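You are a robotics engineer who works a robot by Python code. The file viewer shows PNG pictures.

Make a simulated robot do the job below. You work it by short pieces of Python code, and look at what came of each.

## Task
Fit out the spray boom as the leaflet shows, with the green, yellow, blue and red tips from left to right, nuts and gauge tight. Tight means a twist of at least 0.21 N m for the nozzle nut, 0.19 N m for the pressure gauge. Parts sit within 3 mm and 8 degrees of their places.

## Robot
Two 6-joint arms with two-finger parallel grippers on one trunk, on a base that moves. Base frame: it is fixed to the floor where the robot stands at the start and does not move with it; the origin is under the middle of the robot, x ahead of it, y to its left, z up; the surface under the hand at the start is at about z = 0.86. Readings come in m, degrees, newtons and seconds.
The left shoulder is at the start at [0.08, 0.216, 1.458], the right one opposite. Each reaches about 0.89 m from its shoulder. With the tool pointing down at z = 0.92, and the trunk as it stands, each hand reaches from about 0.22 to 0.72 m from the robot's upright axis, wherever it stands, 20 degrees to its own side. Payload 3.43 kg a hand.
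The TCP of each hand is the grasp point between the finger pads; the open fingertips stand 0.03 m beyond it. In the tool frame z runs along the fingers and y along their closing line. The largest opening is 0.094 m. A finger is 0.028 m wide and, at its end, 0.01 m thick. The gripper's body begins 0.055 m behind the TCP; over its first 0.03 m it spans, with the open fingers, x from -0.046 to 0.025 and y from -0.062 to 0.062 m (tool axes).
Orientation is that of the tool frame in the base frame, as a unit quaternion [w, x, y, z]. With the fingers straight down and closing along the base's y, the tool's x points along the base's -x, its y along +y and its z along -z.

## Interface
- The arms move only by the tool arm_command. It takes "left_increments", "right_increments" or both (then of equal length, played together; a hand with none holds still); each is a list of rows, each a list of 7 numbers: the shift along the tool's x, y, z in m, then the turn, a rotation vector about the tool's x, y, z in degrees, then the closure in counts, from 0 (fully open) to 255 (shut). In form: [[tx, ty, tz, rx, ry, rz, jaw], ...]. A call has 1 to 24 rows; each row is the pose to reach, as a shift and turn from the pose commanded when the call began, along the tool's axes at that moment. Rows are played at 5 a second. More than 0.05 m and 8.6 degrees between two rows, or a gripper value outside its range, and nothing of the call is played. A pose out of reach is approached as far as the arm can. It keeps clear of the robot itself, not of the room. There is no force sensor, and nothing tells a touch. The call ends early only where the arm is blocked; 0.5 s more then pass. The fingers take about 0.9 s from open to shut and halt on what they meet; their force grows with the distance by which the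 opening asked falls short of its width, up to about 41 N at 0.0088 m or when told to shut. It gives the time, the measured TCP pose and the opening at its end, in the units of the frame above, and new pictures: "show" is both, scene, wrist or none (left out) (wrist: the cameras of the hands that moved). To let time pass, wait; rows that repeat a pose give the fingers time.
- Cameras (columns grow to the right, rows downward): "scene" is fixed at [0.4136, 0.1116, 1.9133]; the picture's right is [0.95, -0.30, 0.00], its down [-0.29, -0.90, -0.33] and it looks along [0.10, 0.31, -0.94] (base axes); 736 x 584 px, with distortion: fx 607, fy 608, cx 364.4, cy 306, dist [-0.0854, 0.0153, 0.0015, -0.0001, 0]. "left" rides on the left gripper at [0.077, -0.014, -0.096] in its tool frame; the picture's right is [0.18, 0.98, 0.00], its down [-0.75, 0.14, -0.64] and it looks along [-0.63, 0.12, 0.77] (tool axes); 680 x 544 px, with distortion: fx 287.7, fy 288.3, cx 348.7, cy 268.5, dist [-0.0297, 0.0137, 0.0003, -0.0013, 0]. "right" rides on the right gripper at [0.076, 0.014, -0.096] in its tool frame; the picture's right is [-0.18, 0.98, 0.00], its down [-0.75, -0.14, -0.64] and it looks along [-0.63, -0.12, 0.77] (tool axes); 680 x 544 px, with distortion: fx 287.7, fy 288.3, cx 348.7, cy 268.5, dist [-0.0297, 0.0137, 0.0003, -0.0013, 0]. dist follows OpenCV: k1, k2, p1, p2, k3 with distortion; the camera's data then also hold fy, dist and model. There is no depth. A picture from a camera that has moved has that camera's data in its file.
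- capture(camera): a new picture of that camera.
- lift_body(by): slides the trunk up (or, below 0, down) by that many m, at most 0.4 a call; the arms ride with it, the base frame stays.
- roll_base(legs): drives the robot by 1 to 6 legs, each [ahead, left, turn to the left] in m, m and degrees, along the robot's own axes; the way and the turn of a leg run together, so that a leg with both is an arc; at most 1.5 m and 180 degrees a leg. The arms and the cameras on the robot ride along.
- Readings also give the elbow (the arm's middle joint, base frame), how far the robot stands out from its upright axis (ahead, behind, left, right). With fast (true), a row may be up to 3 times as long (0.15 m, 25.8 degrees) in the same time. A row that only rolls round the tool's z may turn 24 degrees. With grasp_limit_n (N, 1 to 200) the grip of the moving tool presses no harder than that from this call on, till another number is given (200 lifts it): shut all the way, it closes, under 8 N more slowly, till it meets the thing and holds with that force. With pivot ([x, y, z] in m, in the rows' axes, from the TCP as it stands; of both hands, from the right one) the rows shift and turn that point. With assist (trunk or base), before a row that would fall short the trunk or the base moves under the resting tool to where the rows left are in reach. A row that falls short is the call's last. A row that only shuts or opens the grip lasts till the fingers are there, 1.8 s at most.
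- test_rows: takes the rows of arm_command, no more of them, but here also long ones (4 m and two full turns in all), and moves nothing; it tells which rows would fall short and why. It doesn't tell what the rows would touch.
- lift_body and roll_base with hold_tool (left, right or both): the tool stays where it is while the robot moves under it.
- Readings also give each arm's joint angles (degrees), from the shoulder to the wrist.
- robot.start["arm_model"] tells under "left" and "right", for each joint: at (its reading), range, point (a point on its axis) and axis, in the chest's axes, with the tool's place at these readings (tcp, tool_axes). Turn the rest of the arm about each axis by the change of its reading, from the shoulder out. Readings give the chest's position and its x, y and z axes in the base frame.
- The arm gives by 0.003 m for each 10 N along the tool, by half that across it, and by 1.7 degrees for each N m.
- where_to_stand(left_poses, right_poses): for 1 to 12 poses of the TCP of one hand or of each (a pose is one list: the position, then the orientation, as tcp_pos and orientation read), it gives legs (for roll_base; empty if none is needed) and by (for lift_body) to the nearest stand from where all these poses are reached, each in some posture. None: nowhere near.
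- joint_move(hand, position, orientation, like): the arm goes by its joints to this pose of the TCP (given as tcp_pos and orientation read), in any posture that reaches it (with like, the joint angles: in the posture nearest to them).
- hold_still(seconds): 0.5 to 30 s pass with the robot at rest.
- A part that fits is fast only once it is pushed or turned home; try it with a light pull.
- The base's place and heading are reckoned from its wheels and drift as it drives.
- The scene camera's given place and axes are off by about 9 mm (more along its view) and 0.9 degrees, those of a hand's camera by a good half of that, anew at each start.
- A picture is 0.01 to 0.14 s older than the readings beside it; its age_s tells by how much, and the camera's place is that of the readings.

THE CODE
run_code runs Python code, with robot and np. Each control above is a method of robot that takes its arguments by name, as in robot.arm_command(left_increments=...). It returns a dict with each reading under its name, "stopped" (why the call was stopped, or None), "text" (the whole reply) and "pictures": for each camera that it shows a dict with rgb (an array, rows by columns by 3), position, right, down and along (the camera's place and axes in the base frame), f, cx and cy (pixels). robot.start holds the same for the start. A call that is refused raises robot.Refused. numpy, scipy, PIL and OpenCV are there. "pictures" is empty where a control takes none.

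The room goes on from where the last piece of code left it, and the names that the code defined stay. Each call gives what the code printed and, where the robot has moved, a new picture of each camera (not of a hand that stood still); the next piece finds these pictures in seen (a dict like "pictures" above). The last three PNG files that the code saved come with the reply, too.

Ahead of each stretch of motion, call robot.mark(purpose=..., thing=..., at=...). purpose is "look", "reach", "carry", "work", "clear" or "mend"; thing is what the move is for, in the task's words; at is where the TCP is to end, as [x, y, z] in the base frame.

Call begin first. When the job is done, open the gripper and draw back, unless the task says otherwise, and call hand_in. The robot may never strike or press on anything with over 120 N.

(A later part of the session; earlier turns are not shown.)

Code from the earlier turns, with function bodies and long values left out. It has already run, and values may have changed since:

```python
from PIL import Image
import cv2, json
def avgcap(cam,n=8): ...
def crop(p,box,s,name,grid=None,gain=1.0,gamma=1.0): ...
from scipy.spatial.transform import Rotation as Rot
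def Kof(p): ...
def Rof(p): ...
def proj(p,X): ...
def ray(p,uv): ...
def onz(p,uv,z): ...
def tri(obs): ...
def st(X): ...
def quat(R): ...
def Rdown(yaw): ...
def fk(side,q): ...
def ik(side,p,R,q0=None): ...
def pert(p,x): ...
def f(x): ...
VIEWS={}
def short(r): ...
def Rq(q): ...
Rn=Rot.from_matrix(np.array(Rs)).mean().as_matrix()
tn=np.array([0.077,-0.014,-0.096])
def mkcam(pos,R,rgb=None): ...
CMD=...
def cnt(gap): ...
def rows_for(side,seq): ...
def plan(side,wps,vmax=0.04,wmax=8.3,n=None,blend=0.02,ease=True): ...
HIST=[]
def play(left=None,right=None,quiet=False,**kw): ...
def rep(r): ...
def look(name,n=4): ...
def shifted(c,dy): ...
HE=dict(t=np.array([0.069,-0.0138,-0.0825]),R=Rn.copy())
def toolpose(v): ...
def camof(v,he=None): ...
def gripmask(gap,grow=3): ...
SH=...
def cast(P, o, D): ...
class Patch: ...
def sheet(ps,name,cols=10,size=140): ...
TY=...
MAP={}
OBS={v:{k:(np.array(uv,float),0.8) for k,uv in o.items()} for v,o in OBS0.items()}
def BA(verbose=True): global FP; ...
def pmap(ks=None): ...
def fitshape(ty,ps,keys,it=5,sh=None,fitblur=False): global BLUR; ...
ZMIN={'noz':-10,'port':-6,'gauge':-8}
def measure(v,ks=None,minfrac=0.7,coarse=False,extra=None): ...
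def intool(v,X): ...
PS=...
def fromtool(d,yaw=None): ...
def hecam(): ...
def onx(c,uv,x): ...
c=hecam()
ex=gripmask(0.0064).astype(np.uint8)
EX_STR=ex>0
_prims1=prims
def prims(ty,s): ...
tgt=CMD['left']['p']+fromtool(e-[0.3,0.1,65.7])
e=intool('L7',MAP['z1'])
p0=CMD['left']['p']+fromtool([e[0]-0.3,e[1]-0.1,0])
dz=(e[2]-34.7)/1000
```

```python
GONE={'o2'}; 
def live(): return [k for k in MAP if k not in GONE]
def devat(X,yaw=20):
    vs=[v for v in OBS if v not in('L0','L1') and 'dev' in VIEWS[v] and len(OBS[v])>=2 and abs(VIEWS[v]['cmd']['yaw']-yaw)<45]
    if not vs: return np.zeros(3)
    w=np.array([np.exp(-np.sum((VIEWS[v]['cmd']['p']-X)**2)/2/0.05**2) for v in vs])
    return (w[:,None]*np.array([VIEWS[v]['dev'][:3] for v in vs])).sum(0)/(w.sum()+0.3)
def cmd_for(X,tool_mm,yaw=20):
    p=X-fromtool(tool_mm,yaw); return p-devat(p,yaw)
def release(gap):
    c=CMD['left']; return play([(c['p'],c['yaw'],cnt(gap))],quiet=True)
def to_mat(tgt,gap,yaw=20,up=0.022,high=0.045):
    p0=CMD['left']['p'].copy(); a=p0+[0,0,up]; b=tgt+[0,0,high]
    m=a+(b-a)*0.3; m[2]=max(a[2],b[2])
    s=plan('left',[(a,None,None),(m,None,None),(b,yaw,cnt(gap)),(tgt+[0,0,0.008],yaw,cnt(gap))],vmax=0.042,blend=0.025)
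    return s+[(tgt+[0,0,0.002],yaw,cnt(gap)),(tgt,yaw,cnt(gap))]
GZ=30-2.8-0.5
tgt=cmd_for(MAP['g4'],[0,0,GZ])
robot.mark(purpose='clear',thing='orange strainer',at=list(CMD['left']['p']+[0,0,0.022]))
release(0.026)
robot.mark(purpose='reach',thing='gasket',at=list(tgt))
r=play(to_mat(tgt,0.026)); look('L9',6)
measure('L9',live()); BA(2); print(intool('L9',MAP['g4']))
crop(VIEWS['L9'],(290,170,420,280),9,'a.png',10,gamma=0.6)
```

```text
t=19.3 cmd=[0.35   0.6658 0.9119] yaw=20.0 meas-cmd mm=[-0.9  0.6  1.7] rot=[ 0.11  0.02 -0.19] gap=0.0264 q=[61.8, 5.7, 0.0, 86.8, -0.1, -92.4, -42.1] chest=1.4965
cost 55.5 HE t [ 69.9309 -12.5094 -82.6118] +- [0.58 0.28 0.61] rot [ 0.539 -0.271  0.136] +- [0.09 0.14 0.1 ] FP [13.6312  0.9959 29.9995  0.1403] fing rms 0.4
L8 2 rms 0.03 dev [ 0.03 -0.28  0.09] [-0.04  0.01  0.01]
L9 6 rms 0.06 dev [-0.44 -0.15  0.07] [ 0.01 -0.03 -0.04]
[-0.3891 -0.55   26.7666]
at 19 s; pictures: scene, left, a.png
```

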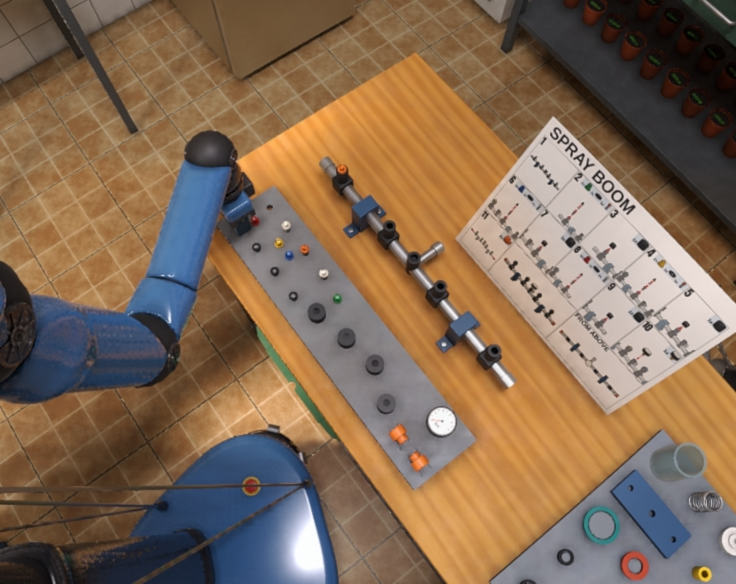

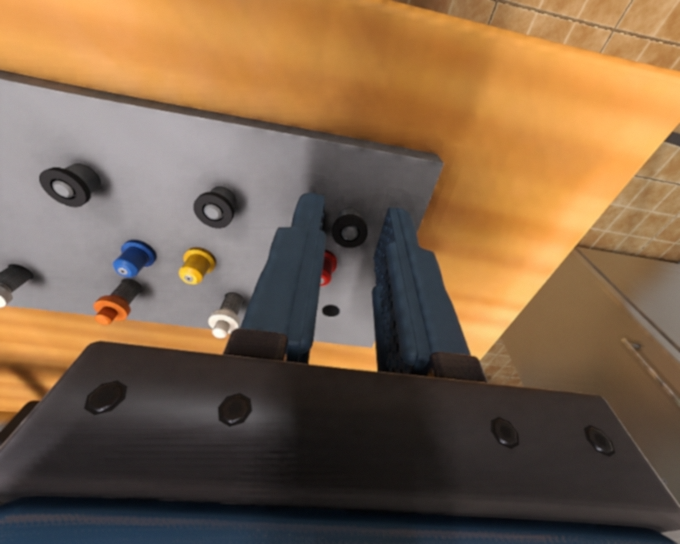

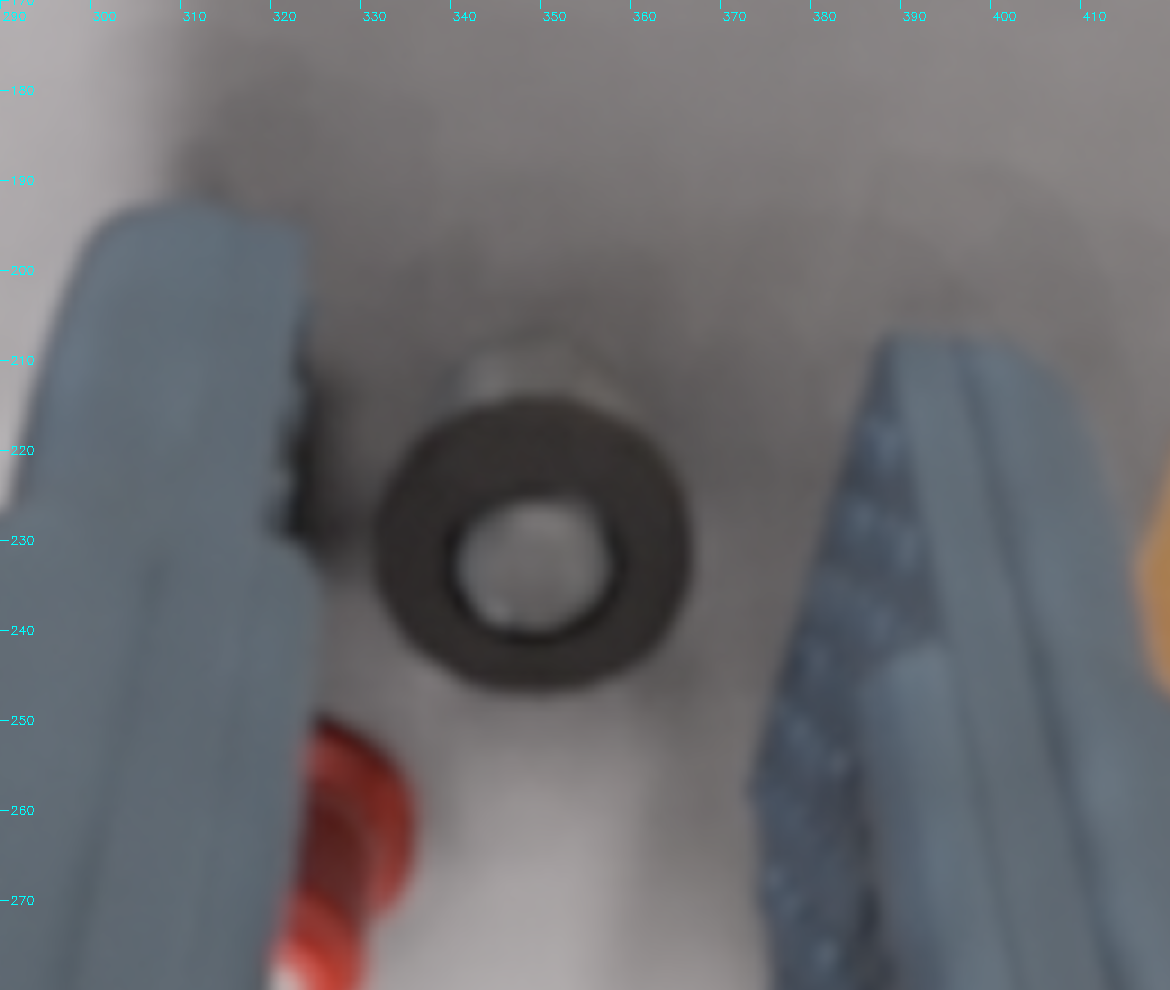

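```python
gs=[p for k,p in PS.items() if p.ty=='gasket' and p.frac>0.9]
SH['gasket'].update(rp=6.2,h=12.4)
fitshape('gasket',gs,['ro','ri','t','rp','rn','hn'],5)
for v in OBS: 
    ks=[k for k in OBS[v] if TY[k]=='gasket']
    if ks: measure(v,ks)
BA(2); print(intool('L9',MAP['g4']))
sheet([p for k,p in PS.items() if p.ty=='gasket' and k[0] in('L9','L4','L0')],'b.png',cols=7,size=200)
crop(VIEWS['L9'],(30,150,250,240),7,'a.png',10,gamma=0.5)
```

```text
gasket {'ro': 8.01, 'ri': 4.45, 't': 2.71, 'rp': 6.63, 'h': 12.4, 'rn': 3.27, 'hn': 0.55} rms 6.1 blur 0.96
cost 54.4 HE t [ 69.9305 -12.518  -82.611 ] +- [0.58 0.28 0.61] rot [ 0.5359 -0.2709  0.1345] +- [0.09 0.14 0.1 ] FP [13.6312  0.996  29.9996  0.1407] fing rms 0.4
L8 2 rms 0.03 dev [ 0.02 -0.28  0.09] [-0.04  0.01  0.01]
L9 6 rms 0.06 dev [-0.44 -0.13  0.11] [ 0.02 -0.02 -0.05]
[-0.3819 -0.5536 26.7315]
at 19 s; pictures: b.png, a.png
```

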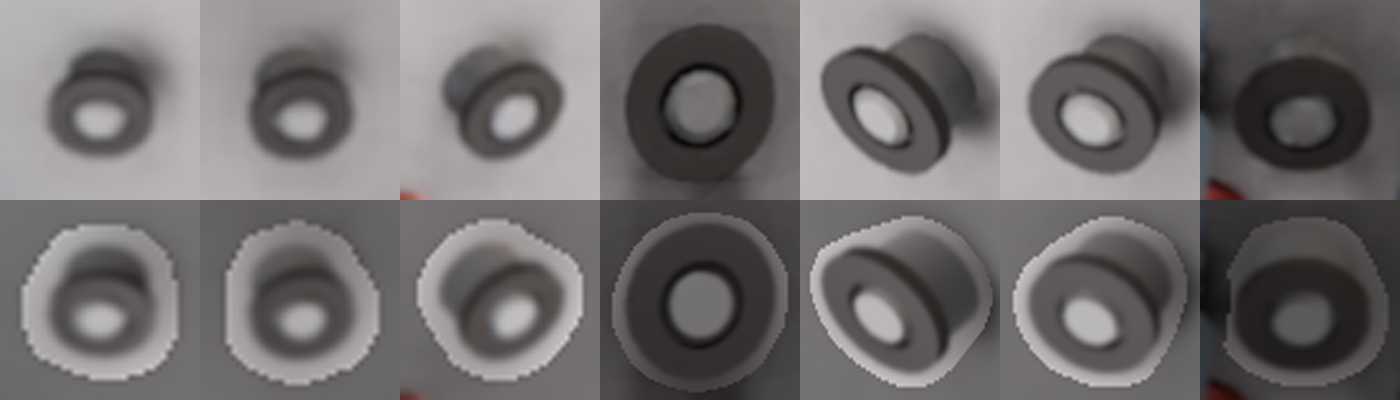

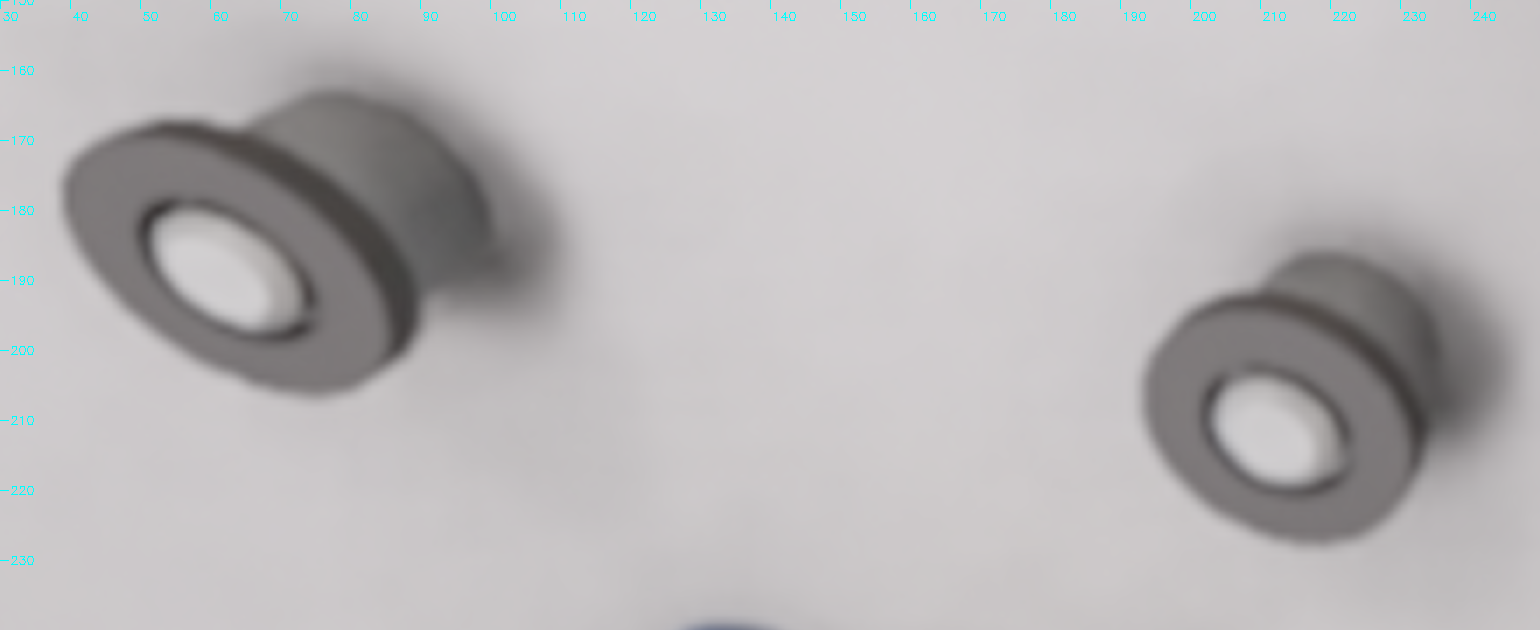

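```python
def grip(e,force,pre=None):
    c=CMD['left']; p=c['p']+fromtool(e)
    seq=[(p,c['yaw'],c['jaw'])] if np.linalg.norm(e)>0 else []
    return play(seq+[(p,c['yaw'],255)],grasp_limit_n=force)
def carry(tgt,yaw=20,lift=0.075):
    p0=CMD['left']['p'].copy(); a=p0+[0,0,lift]; m=np.r_[p0[:2]+(tgt[:2]-p0[:2])*0.55,tgt[2]]
    y0=CMD['left']['yaw']
    c=dict(CMD['left']); CMD['left']=dict(c,p=p0+[0,0,0.004])
    s=plan('left',[(a,None,None),(m,y0+(yaw-y0)*0.6,None),(tgt,yaw,None)],vmax=0.04,blend=0.04); CMD['left']=c
    return [(p0+[0,0,0.004],y0,c['jaw'])]+s
e=intool('L9',MAP['g4'])-[0,0,GZ]; 
robot.mark(purpose='reach',thing='gasket',at=list(CMD['left']['p']+fromtool(e)))
r=grip(e,10); look('L10',4)
assert 0.0135<r['left_finger_gap']<0.017
GONE.add('g4')
tgt=cmd_for(MAP['z1']+[0,0,0.0036],[0,0,GZ+2.6+28])
robot.mark(purpose='carry',thing='gasket',at=list(tgt))
r=play(carry(tgt)); look('L11',6)
Image.fromarray(np.hstack([crop(VIEWS[v],(305,150,405,270),7,None,10,gamma=0.6) for v in('L10','L11')])).save('a.png')
```

```text
t=21.0 cmd=[0.3505 0.6654 0.9118] yaw=20.0 meas-cmd mm=[-0.7  0.3 -0.2] rot=[ 0.11  0.02 -0.19] gap=0.0156 q=[61.6, 5.7, 0.0, 86.8, -0.2, -92.4, -41.9] chest=1.4965
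t=23.4 cmd=[0.5573 0.6775 1.019 ] yaw=20.0 meas-cmd mm=[ 1.4 -0.1  2.3] rot=[ 0.21  0.15 -0.19] gap=0.0156 q=[42.0, 29.6, 0.0, 71.5, -0.2, -101.2, -22.3] chest=1.4965
at 23 s; pictures: scene, left, a.png
```

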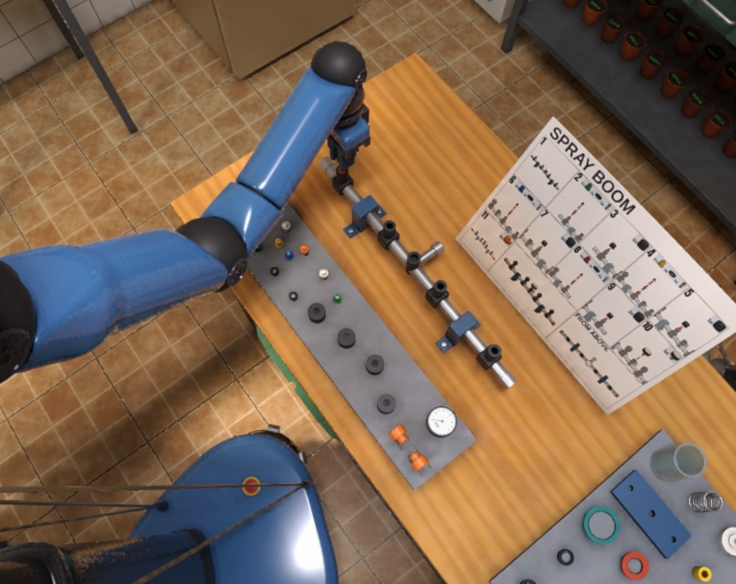

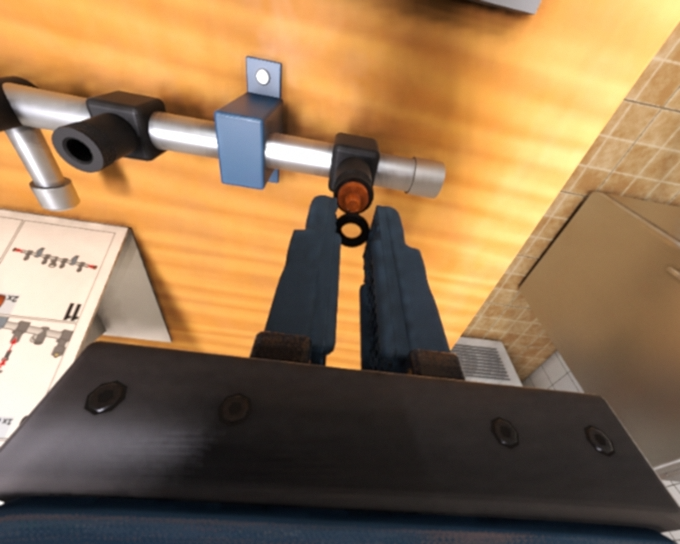

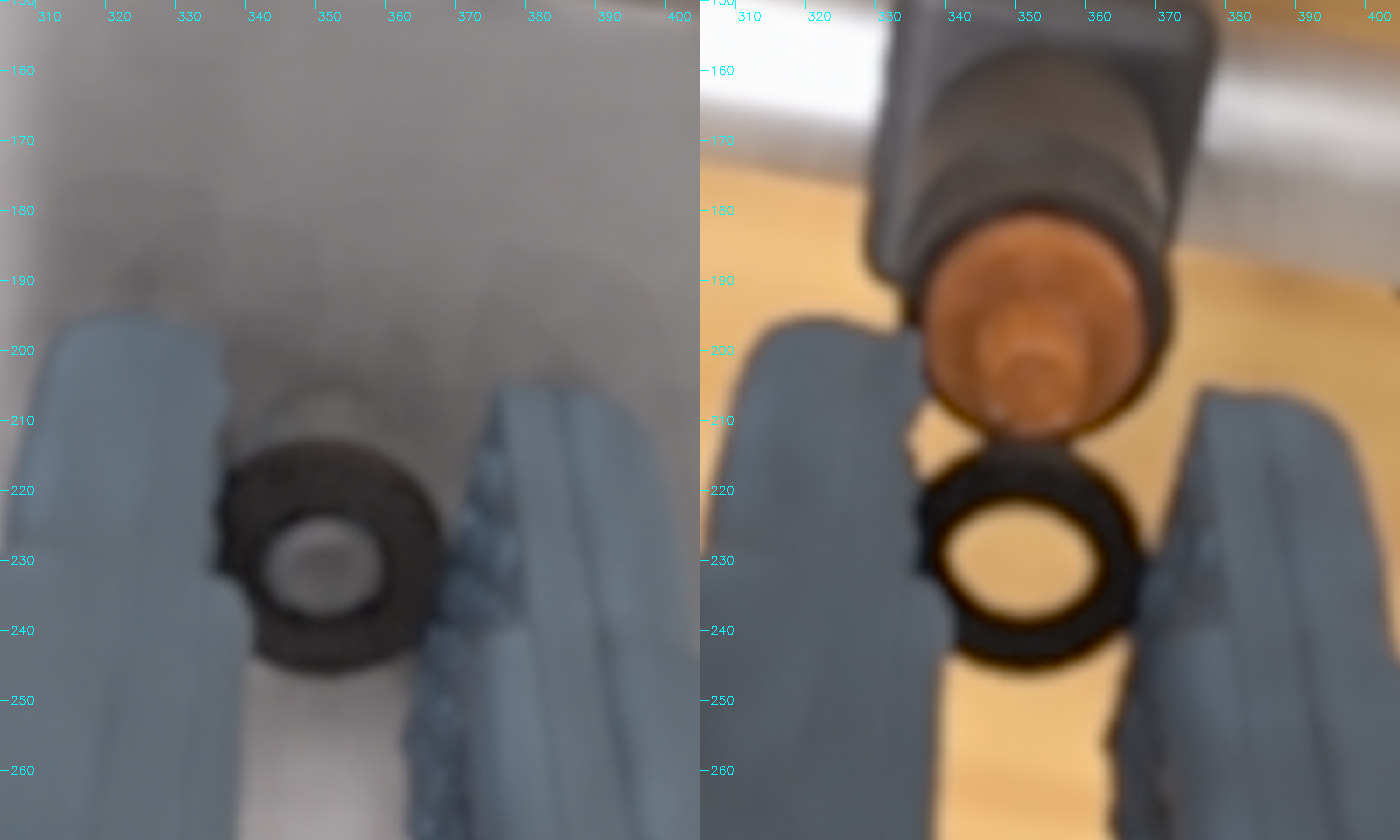

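```python
_prims2=prims
SH['held_g']=dict(ro=8.0,ri=5.0,t=2.6); SH['seat']=dict(rf=8.25,tf=3.6,rs=4.0,hs=6.1,ro=11.0); SH['seatg']=dict(ro=11.0,rf=8.25,tf=3.6,rs=4.0,hs=6.1,rg=8.0,ri=5.0,t=2.6)
def prims(ty,s):
    if ty=='held_g': return [('d',0,s['ri'],s['ro']),('c',0,s['ro'],-s['t'],s['ro']),('c',0,s['ri'],-s['t'],s['ri'])]
    if ty in('seat','seatg'):
        P=[('d',0,0,s['rf']),('c',0,s['rf'],-s['tf'],s['rf']),('c',0,s['rs'],s['hs'],s['rs']),('d',s['hs'],0,s['rs']),('d',-s['tf'],0,s['ro']),('c',-s['tf'],s['ro'],-s['tf']-10,s['ro']),('c',-s['tf']-10,10.5,-s['tf']-28,10.5)]
        if ty=='seatg': P+=[('d',s['t'],s['ri'],s['rg']),('c',s['t'],s['rg'],0,s['rg']),('c',s['t'],s['ri'],0,s['ri'])]
        return P
    return _prims2(ty,s)
def fit_at(v,ty,X,extra=None,zmin=None,margin=3,coarse=False):
    c=camof(VIEWS[v]); p=Patch(c,ty,X,VIEWS[v]['gap'],extra=extra,zmin=zmin,margin=margin)
    assert p.ok; p.fit(p.coarse(3) if coarse else (0,0)); return onz(c,p.uv,X[2]),p
def world(v,d): p,R=toolpose(VIEWS[v]); return p+R@np.asarray(d,float)/1000
def mask_with(gap,discs,grow=2):
    m=gripmask(gap,grow).astype(np.uint8); a=np.linspace(0,6.283,30); c=hecam()
    pts=np.vstack([np.c_[x+r*np.cos(a),y+r*np.sin(a),np.full(30,z)] for x,y,z,r in discs])/1000
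    m2=np.zeros_like(m); cv2.fillConvexPoly(m2,cv2.convexHull(np.int32(np.round(proj(c,pts)))),1)
    return (m|cv2.dilate(m2,np.ones((2*grow+1,)*2,np.uint8)))>0
measure('L10',[k for k in live()]); measure('L11',['z2','sL']); BA(2)
m=gripmask(0.0156,1); m[:215,335:372]=True
G,pg=fit_at('L11','held_g',world('L11',[0,0,GZ]),extra=m); fitshape('held_g',[pg],['ri'],3); G,pg=fit_at('L11','held_g',world('L11',[0,0,GZ]),extra=m)
Sx,ps=fit_at('L11','seat',MAP['z1']+[0,0,0.0036],extra=mask_with(0.0156,[(0,0,GZ,8),(0,0,GZ+2.6,8)]),zmin=-6)
g=intool('L11',G); s_=intool('L11',Sx); print('gasket',g,'strainer',s_,'nozzle',intool('L11',MAP['z1']))
sheet([pg,ps],'b.png',cols=2,size=250)
assert np.hypot(*(g-s_)[:2])<2
p0=CMD['left']['p']+fromtool([*(s_-g)[:2],0]); dz=(s_[2]-30.5)/1000
robot.mark(purpose='carry',thing='gasket',at=list(p0-[0,0,dz]))
r=play([(p0-[0,0,d],20,255) for d in (0.005,0.013,dz-0.007,dz-0.004,dz-0.0015,dz)]); look('L12',6)
crop(VIEWS['L12'],(290,170,420,280),9,'a.png',10,gamma=0.6)
```

```text
cost 58.0 HE t [ 69.8459 -12.5183 -82.6999] +- [0.57 0.27 0.61] rot [ 0.5433 -0.2141  0.1227] +- [0.09 0.13 0.1 ] FP [13.6256  1.0028 30.      0.1596] fing rms 0.4
L10 5 rms 0.02 dev [ 0.09 -0.11  0.11] [-0.   -0.02 -0.04]
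L11 2 rms 0.05 dev [ 0.47 -0.68  0.95] [-0.09 -0.06  0.  ]
held_g {'ro': 8.0, 'ri': 4.77, 't': 2.6} rms 7.86 blur 0.96
gasket [ 0.3494  0.1402 26.6996] strainer [ 0.8825  0.9579 58.2159] nozzle [ 0.4292  1.2324 61.8156]
t=25.5 cmd=[0.5566 0.678  0.9913] yaw=20.0 meas-cmd mm=[-1.2  0.4  2.6] rot=[ 0.29 -0.3  -0.08] gap=0.0158 q=[42.4, 29.2, 0.0, 67.5, -0.1, -96.4, -22.7] chest=1.4964
at 26 s; pictures: scene, left, b.png, a.png
```

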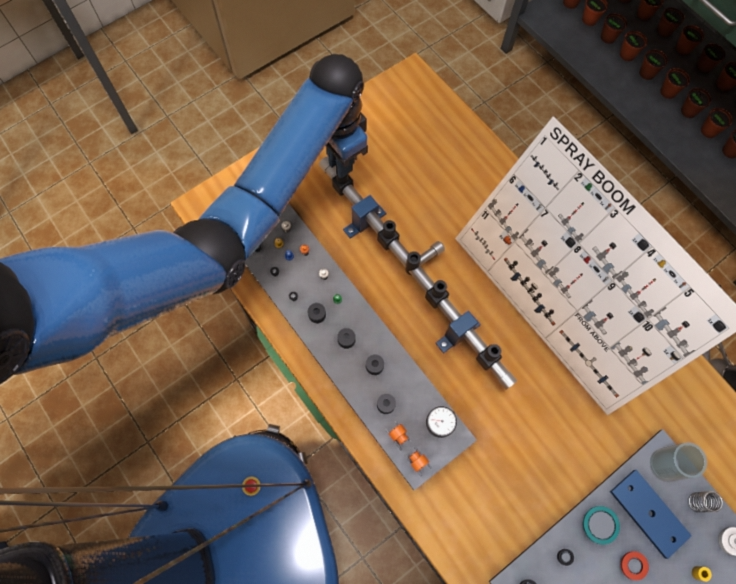

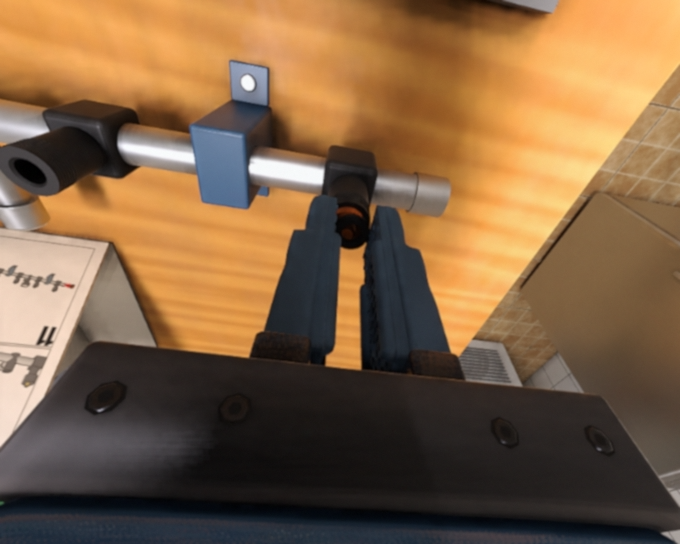

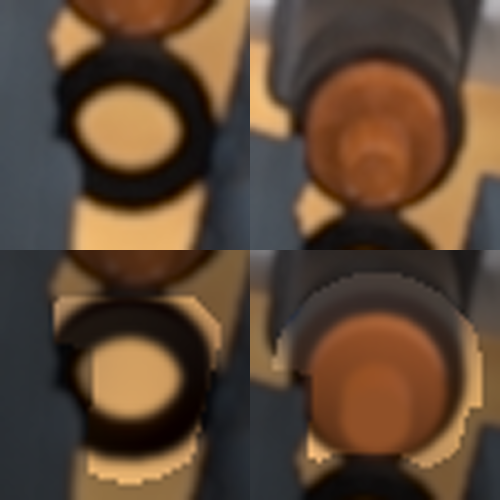

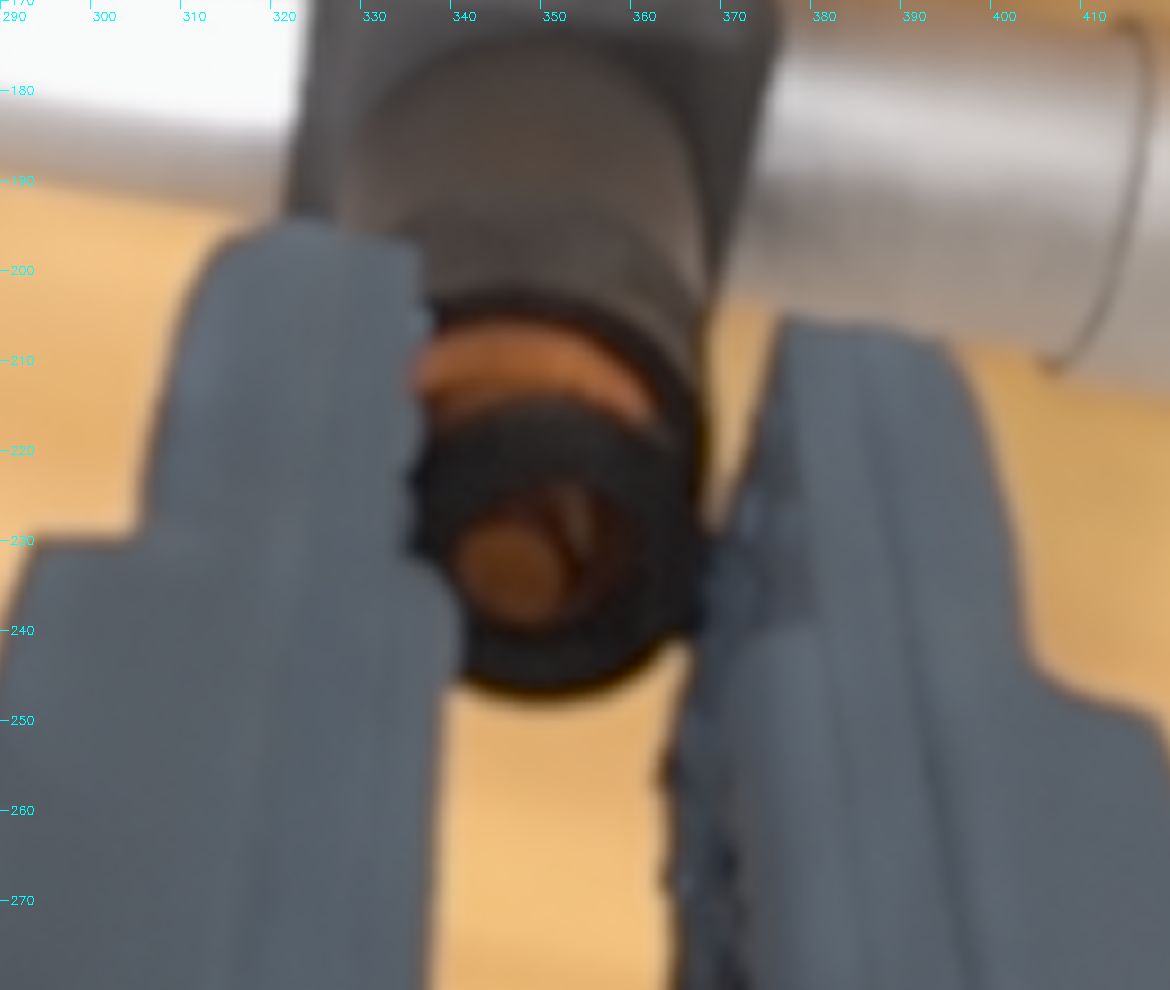

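```python
measure('L12',['z2','sL']); BA(3)
print('nozzle',intool('L12',MAP['z1']),'strainer',intool('L12',Sx))
p2=avgcap('left',6); print(np.abs(p2['rgb']-VIEWS['L12']['rgb']).mean(), p2['position'],VIEWS['L12']['position'])
for v in VIEWS:
    if v[0]=='L' and 'dev' in VIEWS[v]:
        c=VIEWS[v]['cmd']; print(v,np.round(VIEWS[v]['dev'][:3]*1000,1),np.round((VIEWS[v]['position']-c['p']-Rdown(c['yaw'])@tn)*1000,1),np.round(np.degrees(Rot.from_matrix(Rof(VIEWS[v])@(Rdown(c['yaw'])@Rn).T).as_rotvec()),2))
def overlay(v,circles,box,s,name,gamma=0.5):
    im=crop(VIEWS[v],box,s,None,10,gamma=gamma); a=np.linspace(0,6.283,40); c=hecam()
    for x,y,z,r,col in circles:
        uv=proj(c,np.c_[x+r*np.cos(a),y+r*np.sin(a),np.full(40,z)]/1000)
        for u in uv: cv2.circle(im,(int(round((u[0]-box[0])*s)),int(round((u[1]-box[1])*s))),1,col,-1)
    if name: Image.fromarray(im).save(name)
    return im
s_=intool('L12',Sx)
overlay('L12',[(s_[0],s_[1],s_[2]-6.1,3.2,(0,255,0)),(s_[0],s_[1],s_[2]+3.6,8.25,(0,255,0)),(0.35,0.14,26.7,8,(255,255,0)),(0.35,0.14,26.7,4.8,(255,255,0))],(315,185,390,260),14,'a.png',0.4)
```

```text
cost 68.8 HE t [ 69.6498 -12.4393 -82.8241] +- [0.56 0.27 0.61] rot [ 0.5631 -0.1125  0.1514] +- [0.09 0.13 0.09] FP [13.6137  1.0008 29.9999  0.161 ] fing rms 0.4
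L10 5 rms 0.02 dev [ 0.04 -0.15  0.1 ] [-0.   -0.01 -0.05]
L11 2 rms 0.04 dev [ 0.49 -0.65  0.61] [-0.1  -0.05  0.03]
L12 2 rms 0.51 dev [-0.06  0.15  1.85] [ 0.01 -0.08 -0.12]
nozzle [-0.405  -0.691  35.5102] strainer [ 0.1557 -0.922  31.4018]
1.5480896 [0.4894 0.6383 1.0911] [0.4894 0.6383 1.0911]
L1 [-1.5 -1.5  1.5] [-1.7 -1.   1.1] [ 0.19 -0.06  0.11]
L2 [ 0.7  1.3 -0.8] [ 1.8  1.  -0.7] [0.07 0.08 0.13]
L0 [1.6 1.5 0.1] [1.6 0.2 0.6] [ 0.08  0.21 -0.01]
L3 [-0.2  0.6  0.6] [0.3 0.8 0.8] [-0.13 -0.04 -0.18]
L4 [-0.1 -0.9 -0.7] [ 1.2 -0.9 -0.8] [ 0.19  0.03 -0.11]
L5 [ 0.2 -1.  -0.7] [ 1.7  0.2 -1.8] [ 0.04  0.23 -0.16]
L6 [ 0.1  0.7 -0.6] [ 1.   0.7 -0.5] [ 0.01  0.27 -0.13]
L7 [-0.3  0.3 -0.3] [-0.2  1.2  0.8] [ 0.    0.19 -0.21]
L8 [-0.1 -0.2 -0.5] [ 1.1 -0.2  0.5] [ 0.1   0.11 -0.04]
L9 [-0.5 -0.1  0.1] [ 0.8  0.4 -0.4] [ 0.01  0.1  -0.13]
L10 [ 0.  -0.1  0.1] [ 1.6  0.5 -0.4] [ 0.14  0.22 -0.17]
L11 [ 0.5 -0.6  0.6] [ 2.4 -1.5  2.3] [ 0.2   0.17 -0.22]
L12 [-0.1  0.2  1.9] [ 0.4 -0.2  3.8] [ 0.27 -0.14 -0.18]
at 26 s; pictures: a.png
```

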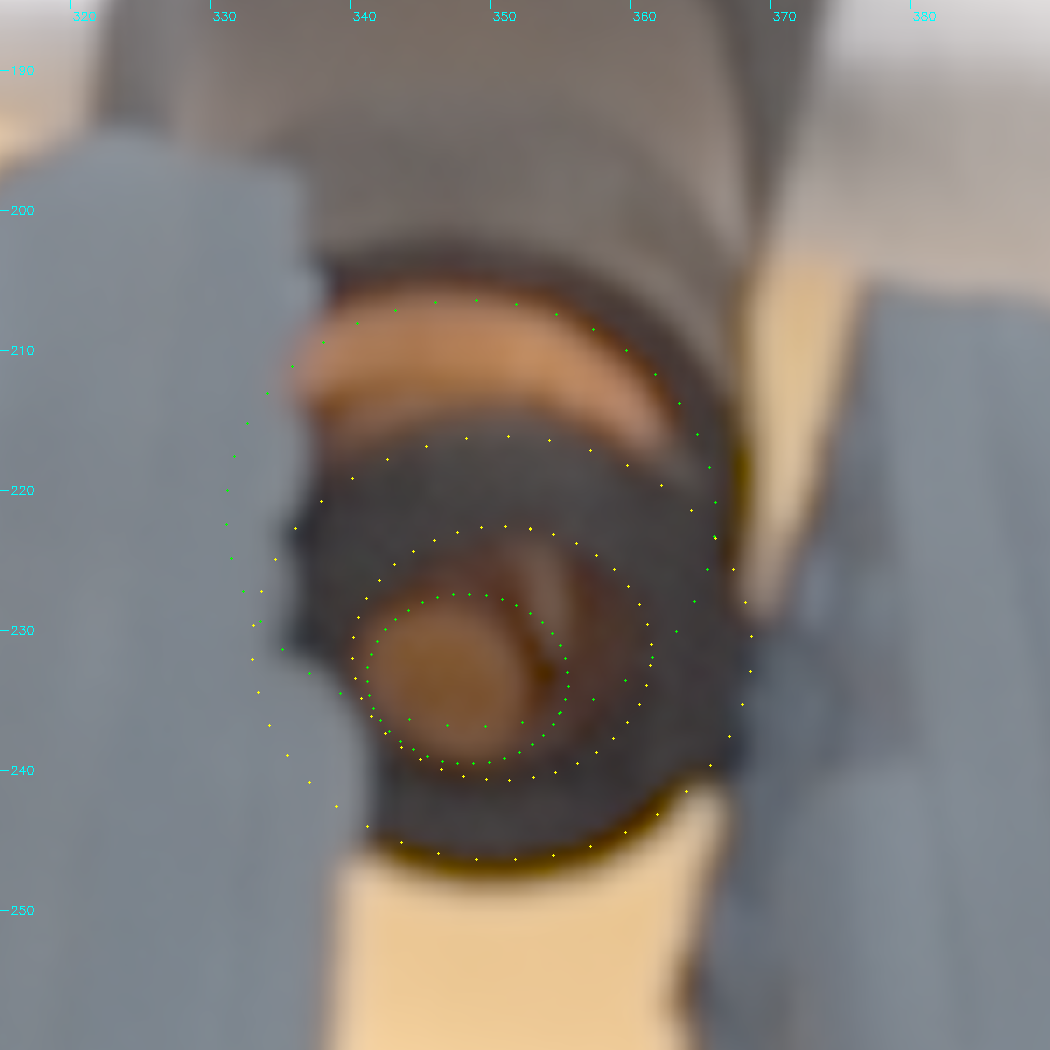

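```python
VIEWS['L12']['sig']=(0.003,np.radians(0.4))
p0=CMD['left']['p'].copy(); p1=p0+[0,0,0.005]+fromtool([0,-1.4,0])
robot.mark(purpose='mend',thing='gasket',at=list(p1))
r=play([(p0+[0,0,0.004],20,255),(p1,20,255)]); look('L13',6)
measure('L13',['z2','sL']); BA(3)
print('nozzle',intool('L13',MAP['z1']),'strainer',intool('L13',Sx)); s_=intool('L13',Sx)
overlay('L13',[(s_[0],s_[1],s_[2]-6.1,3.2,(0,255,0)),(s_[0],s_[1],s_[2]+3.6,8.25,(0,255,0)),(0.35,0.14,26.7,8,(255,255,0)),(0.35,0.14,26.7,4.8,(255,255,0))],(315,185,390,260),14,'a.png',0.4)
```

```text
t=26.4 cmd=[0.557  0.6767 0.9963] yaw=20.0 meas-cmd mm=[-0.8  1.2  1. ] rot=[ 0.25 -0.07 -0.19] gap=0.0158 q=[42.3, 29.2, 0.0, 68.1, -0.2, -97.1, -22.6] chest=1.4965
cost 60.3 HE t [ 69.7991 -12.4681 -82.7174] +- [0.56 0.27 0.61] rot [ 0.5517 -0.1933  0.1476] +- [0.09 0.13 0.09] FP [13.6231  0.9986 30.0001  0.1542] fing rms 0.4
L11 2 rms 0.03 dev [ 0.53 -0.74  0.86] [-0.1  -0.06  0.01]
L12 2 rms 0.03 dev [-0.38  0.51  3.1 ] [ 0.13 -0.14 -0.21]
L13 2 rms 0.13 dev [-0.28  0.51  0.4 ] [ 0.04  0.01 -0.04]
nozzle [-0.5044  0.2026 38.7144] strainer [ 0.0359  0.0366 34.9496]
at 26 s; pictures: scene, a.png
```

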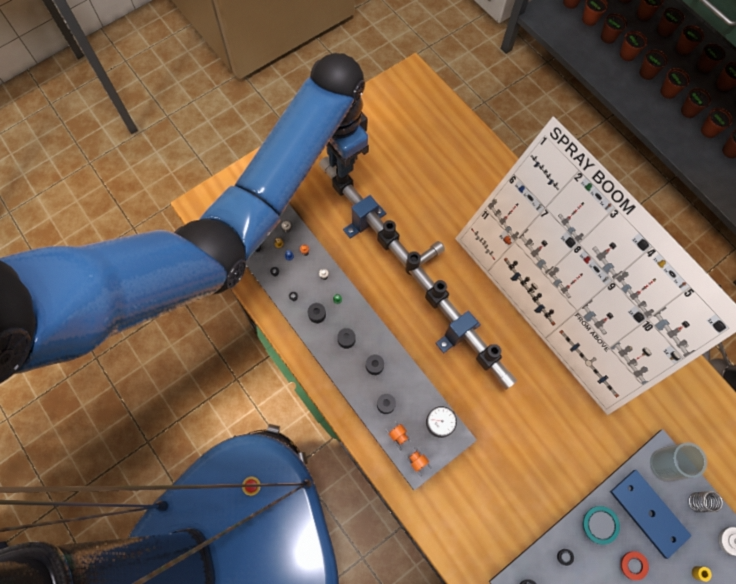

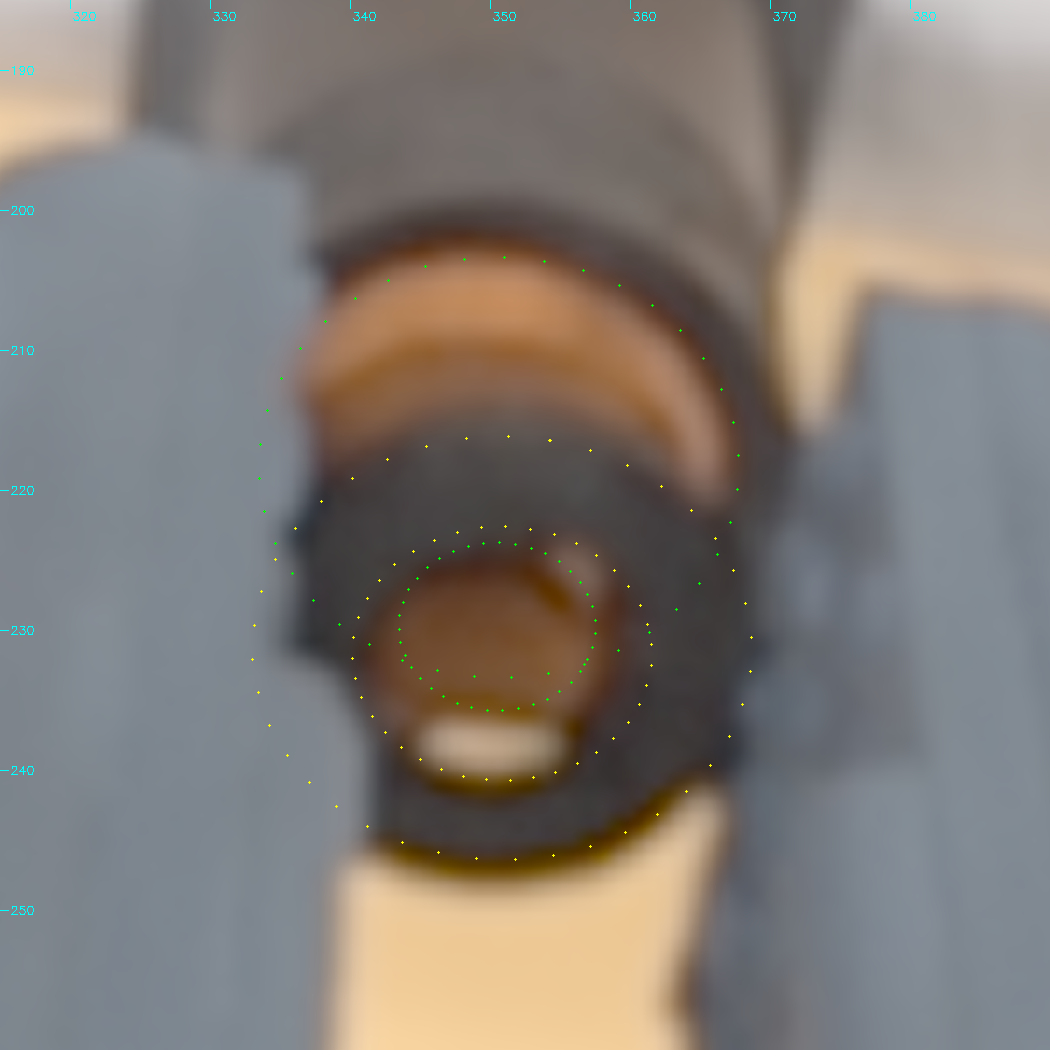

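```python
p0=CMD['left']['p']+fromtool([0,-0.3,0])
robot.mark(purpose='carry',thing='gasket',at=list(p0-[0,0,0.0045]))
r=play([(p0-[0,0,d],20,255) for d in (0.001,0.003,0.0045)]); look('L14',6)
measure('L14',['z2','sL']); VIEWS['L14']['sig']=(0.001,np.radians(0.15)); BA(2)
s_=intool('L14',Sx); print('strainer',s_)
overlay('L14',[(s_[0],s_[1],s_[2]-6.1,3.2,(0,255,0)),(s_[0],s_[1],s_[2]+3.6,8.25,(0,255,0)),(0.35,0.14,26.7,8,(255,255,0)),(0.35,0.14,26.7,4.8,(255,255,0))],(315,185,390,260),14,'a.png',0.4)
```

```text
t=27.1 cmd=[0.5571 0.6764 0.9918] yaw=20.0 meas-cmd mm=[-0.5  0.7  2.6] rot=[ 0.4  -0.28 -0.3 ] gap=0.0157 q=[42.2, 29.1, 0.0, 67.8, -0.2, -96.5, -22.5] chest=1.4968
cost 64.1 HE t [ 69.7382 -12.4369 -82.7552] +- [0.56 0.27 0.61] rot [ 0.5587 -0.1617  0.1604] +- [0.09 0.13 0.09] FP [13.6194  0.9975 30.0001  0.1543] fing rms 0.4
L13 2 rms 0.11 dev [-0.28  0.5   0.27] [ 0.04  0.02 -0.02]
L14 2 rms 0.19 dev [0.03 0.3  2.07] [ 0.07 -0.1  -0.13]
strainer [ 0.3177  0.6437 32.1228]
at 27 s; pictures: scene, a.png
```

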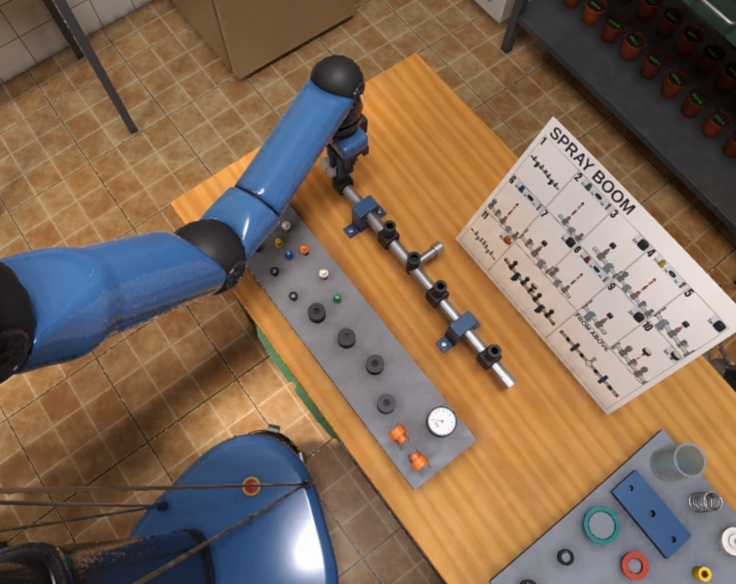

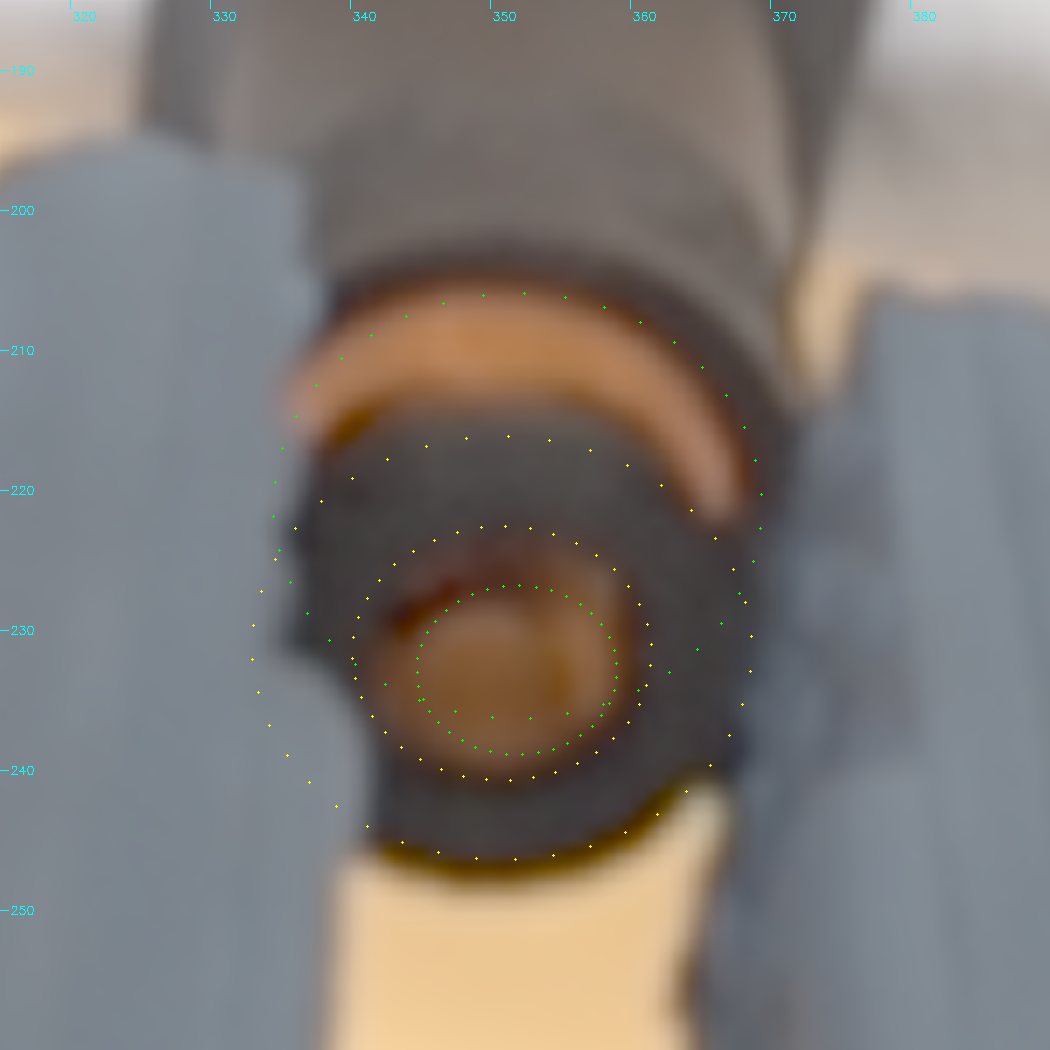

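```python
for c,r in HIST[-11:]:
    p,R,_=fk('left',r['left_joint angles']); print(np.round(c['p']*1000,1),'fk-cmd',np.round((p+[0.0867,0.1059,1.4965]-c['p'])*1000,1),'tcp-cmd',np.round((r['left_tcp_pos']-c['p'])*1000,1),r['left_finger_gap'])
Image.fromarray(np.hstack([crop(VIEWS[v],(325,185,380,255),7,None,10,gamma=0.45) for v in('L6','L8','L13','L14')])).save('a.png')
Image.fromarray(np.hstack([crop(VIEWS['L11'],(325,160,385,225),12,None,10,gamma=0.6),crop(VIEWS['L4'],(322,190,382,255),12,None,10,gamma=0.6)])).save('b.png')
def gray(v): return cv2.cvtColor(np.clip(VIEWS[v]['rgb'],0,255).astype(np.uint8),cv2.COLOR_RGB2GRAY)
g8=gray('L8'); m=(~gripmask(0.016,10)).astype(np.uint8)
pts=cv2.goodFeaturesToTrack(g8,60,0.02,8,mask=m)
for v in('L12','L13','L14'):
    q,ok,err=cv2.calcOpticalFlowPyrLK(g8,gray(v),pts,None,winSize=(11,11),maxLevel=2)
    print(v,[(tuple(a[0].astype(int).tolist()),np.round(b[0]-a[0],1).tolist()) for a,b in zip(pts,q) if 180<a[0,0]<470 and a[0,1]<230])
```

```text
[413.8 689.6 923.6] fk-cmd [ 1.9  0.5 -1.1] tcp-cmd [ 0.3 -0.3 -1.5] 0.0064
[ 559.1  678.6 1038. ] fk-cmd [ 1.8  0.9 -0.7] tcp-cmd [ 0.4  0.2 -1.1] 0.0064
[ 557.6  677.1 1023.8] fk-cmd [1.4 0.8 0.4] tcp-cmd [-0.1  1.1  0.1] 0.0064
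[557.9 677.4 992.4] fk-cmd [1.3 0.6 0.3] tcp-cmd [-0.   0.1  0.3] 0.0064
[557.9 677.4 992.4] fk-cmd [ 0.9  0.2 -0.6] tcp-cmd [-0.1 -0.1  0.3] 0.0264
[350.  665.8 911.9] fk-cmd [ 1.5  1.4 -0.1] tcp-cmd [-0.9  0.6  1.7] 0.0264
[350.5 665.4 911.8] fk-cmd [ 1.9  1.3 -0. ] tcp-cmd [-0.7  0.3 -0.2] 0.0156
[ 557.3  677.5 1019. ] fk-cmd [ 2.3 -1.1  0.9] tcp-cmd [ 1.4 -0.1  2.3] 0.0156
[556.6 678.  991.3] fk-cmd [1.1 1.  2.6] tcp-cmd [-1.2  0.4  2.6] 0.0158
[557.  676.7 996.3] fk-cmd [0.7 1.7 1. ] tcp-cmd [-0.8  1.2  1. ] 0.0158
[557.1 676.4 991.8] fk-cmd [1.4 1.4 2.9] tcp-cmd [-0.5  0.7  2.6] 0.0157
L12 [((326, 169), [-3.299999952316284, 0.0]), ((194, 162), [-1.399999976158142, 0.30000001192092896]), ((268, 68), [-2.5, 1.2000000476837158]), ((254, 159), [-2.299999952316284, 0.6000000238418579]), ((268, 103), [-2.5999999046325684, 0.5]), ((252, 172), [-2.4000000953674316, -0.10000000149011612]), ((234, 98), [-2.0999999046325684, 0.6000000238418579]), ((254, 88), [-2.4000000953674316, 0.699999988079071]), ((243, 135), [-2.299999952316284, 1.0]), ((382, 178), [-4.099999904632568, -0.20000000298023224]), ((193, 152), [-1.399999976158142, 0.5]), ((190, 131), [-1.7000000476837158, 0.699999988079071]), ((258, 196), [-1.7000000476837158, -0.6000000238418579]), ((380, 188), [-4.099999904632568, -0.20000000298023224]), ((249, 74), [-2.200000047683716, 1.100000023841858]), ((197, 175), [-1.399999976158142, 0.10000000149011612]), ((269, 195), [-2.200000047683716, -1.0])]
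L13 [((326, 169), [-0.6000000238418579, -1.5]), ((194, 162), [3.0, -0.8999999761581421]), ((268, 68), [0.699999988079071, 1.2000000476837158]), ((254, 159), [1.0, -1.0]), ((268, 103), [0.6000000238418579, 0.30000001192092896]), ((252, 172), [1.399999976158142, -1.100000023841858]), ((234, 98), [1.0, 0.4000000059604645]), ((254, 88), [0.800000011920929, 0.6000000238418579]), ((243, 135), [1.7999999523162842, -0.5]), ((382, 178), [-2.0999999046325684, -1.600000023841858]), ((193, 152), [3.0, -1.100000023841858]), ((190, 131), [2.700000047683716, -0.30000001192092896]), ((258, 196), [0.699999988079071, -1.399999976158142]), ((380, 188), [-1.899999976158142, -2.200000047683716]), ((249, 74), [1.0, 0.699999988079071]), ((197, 175), [2.799999952316284, -1.7999999523162842]), ((269, 195), [0.5, -2.0999999046325684])]
L14 [((326, 169), [-0.0, 0.10000000149011612]), ((194, 162), [2.0, 0.5]), ((268, 68), [0.20000000298023224, 1.2000000476837158]), ((254, 159), [0.699999988079071, 0.6000000238418579]), ((268, 103), [0.30000001192092896, 0.699999988079071]), ((252, 172), [0.8999999761581421, 0.20000000298023224]), ((234, 98), [0.699999988079071, 0.699999988079071]), ((254, 88), [0.5, 0.699999988079071]), ((243, 135), [1.399999976158142, 1.0]), ((382, 178), [-0.8999999761581421, 0.0]), ((193, 152), [1.7999999523162842, 0.4000000059604645]), ((190, 131), [1.600000023841858, 0.699999988079071]), ((258, 196), [1.0, -0.4000000059604645]), ((380, 188), [-0.800000011920929, -0.10000000149011612]), ((249, 74), [0.5, 1.100000023841858]), ((197, 175), [1.7999999523162842, 0.10000000149011612]), ((269, 195), [0.5, -0.800000011920929])]
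at 27 s; pictures: a.png, b.png
```

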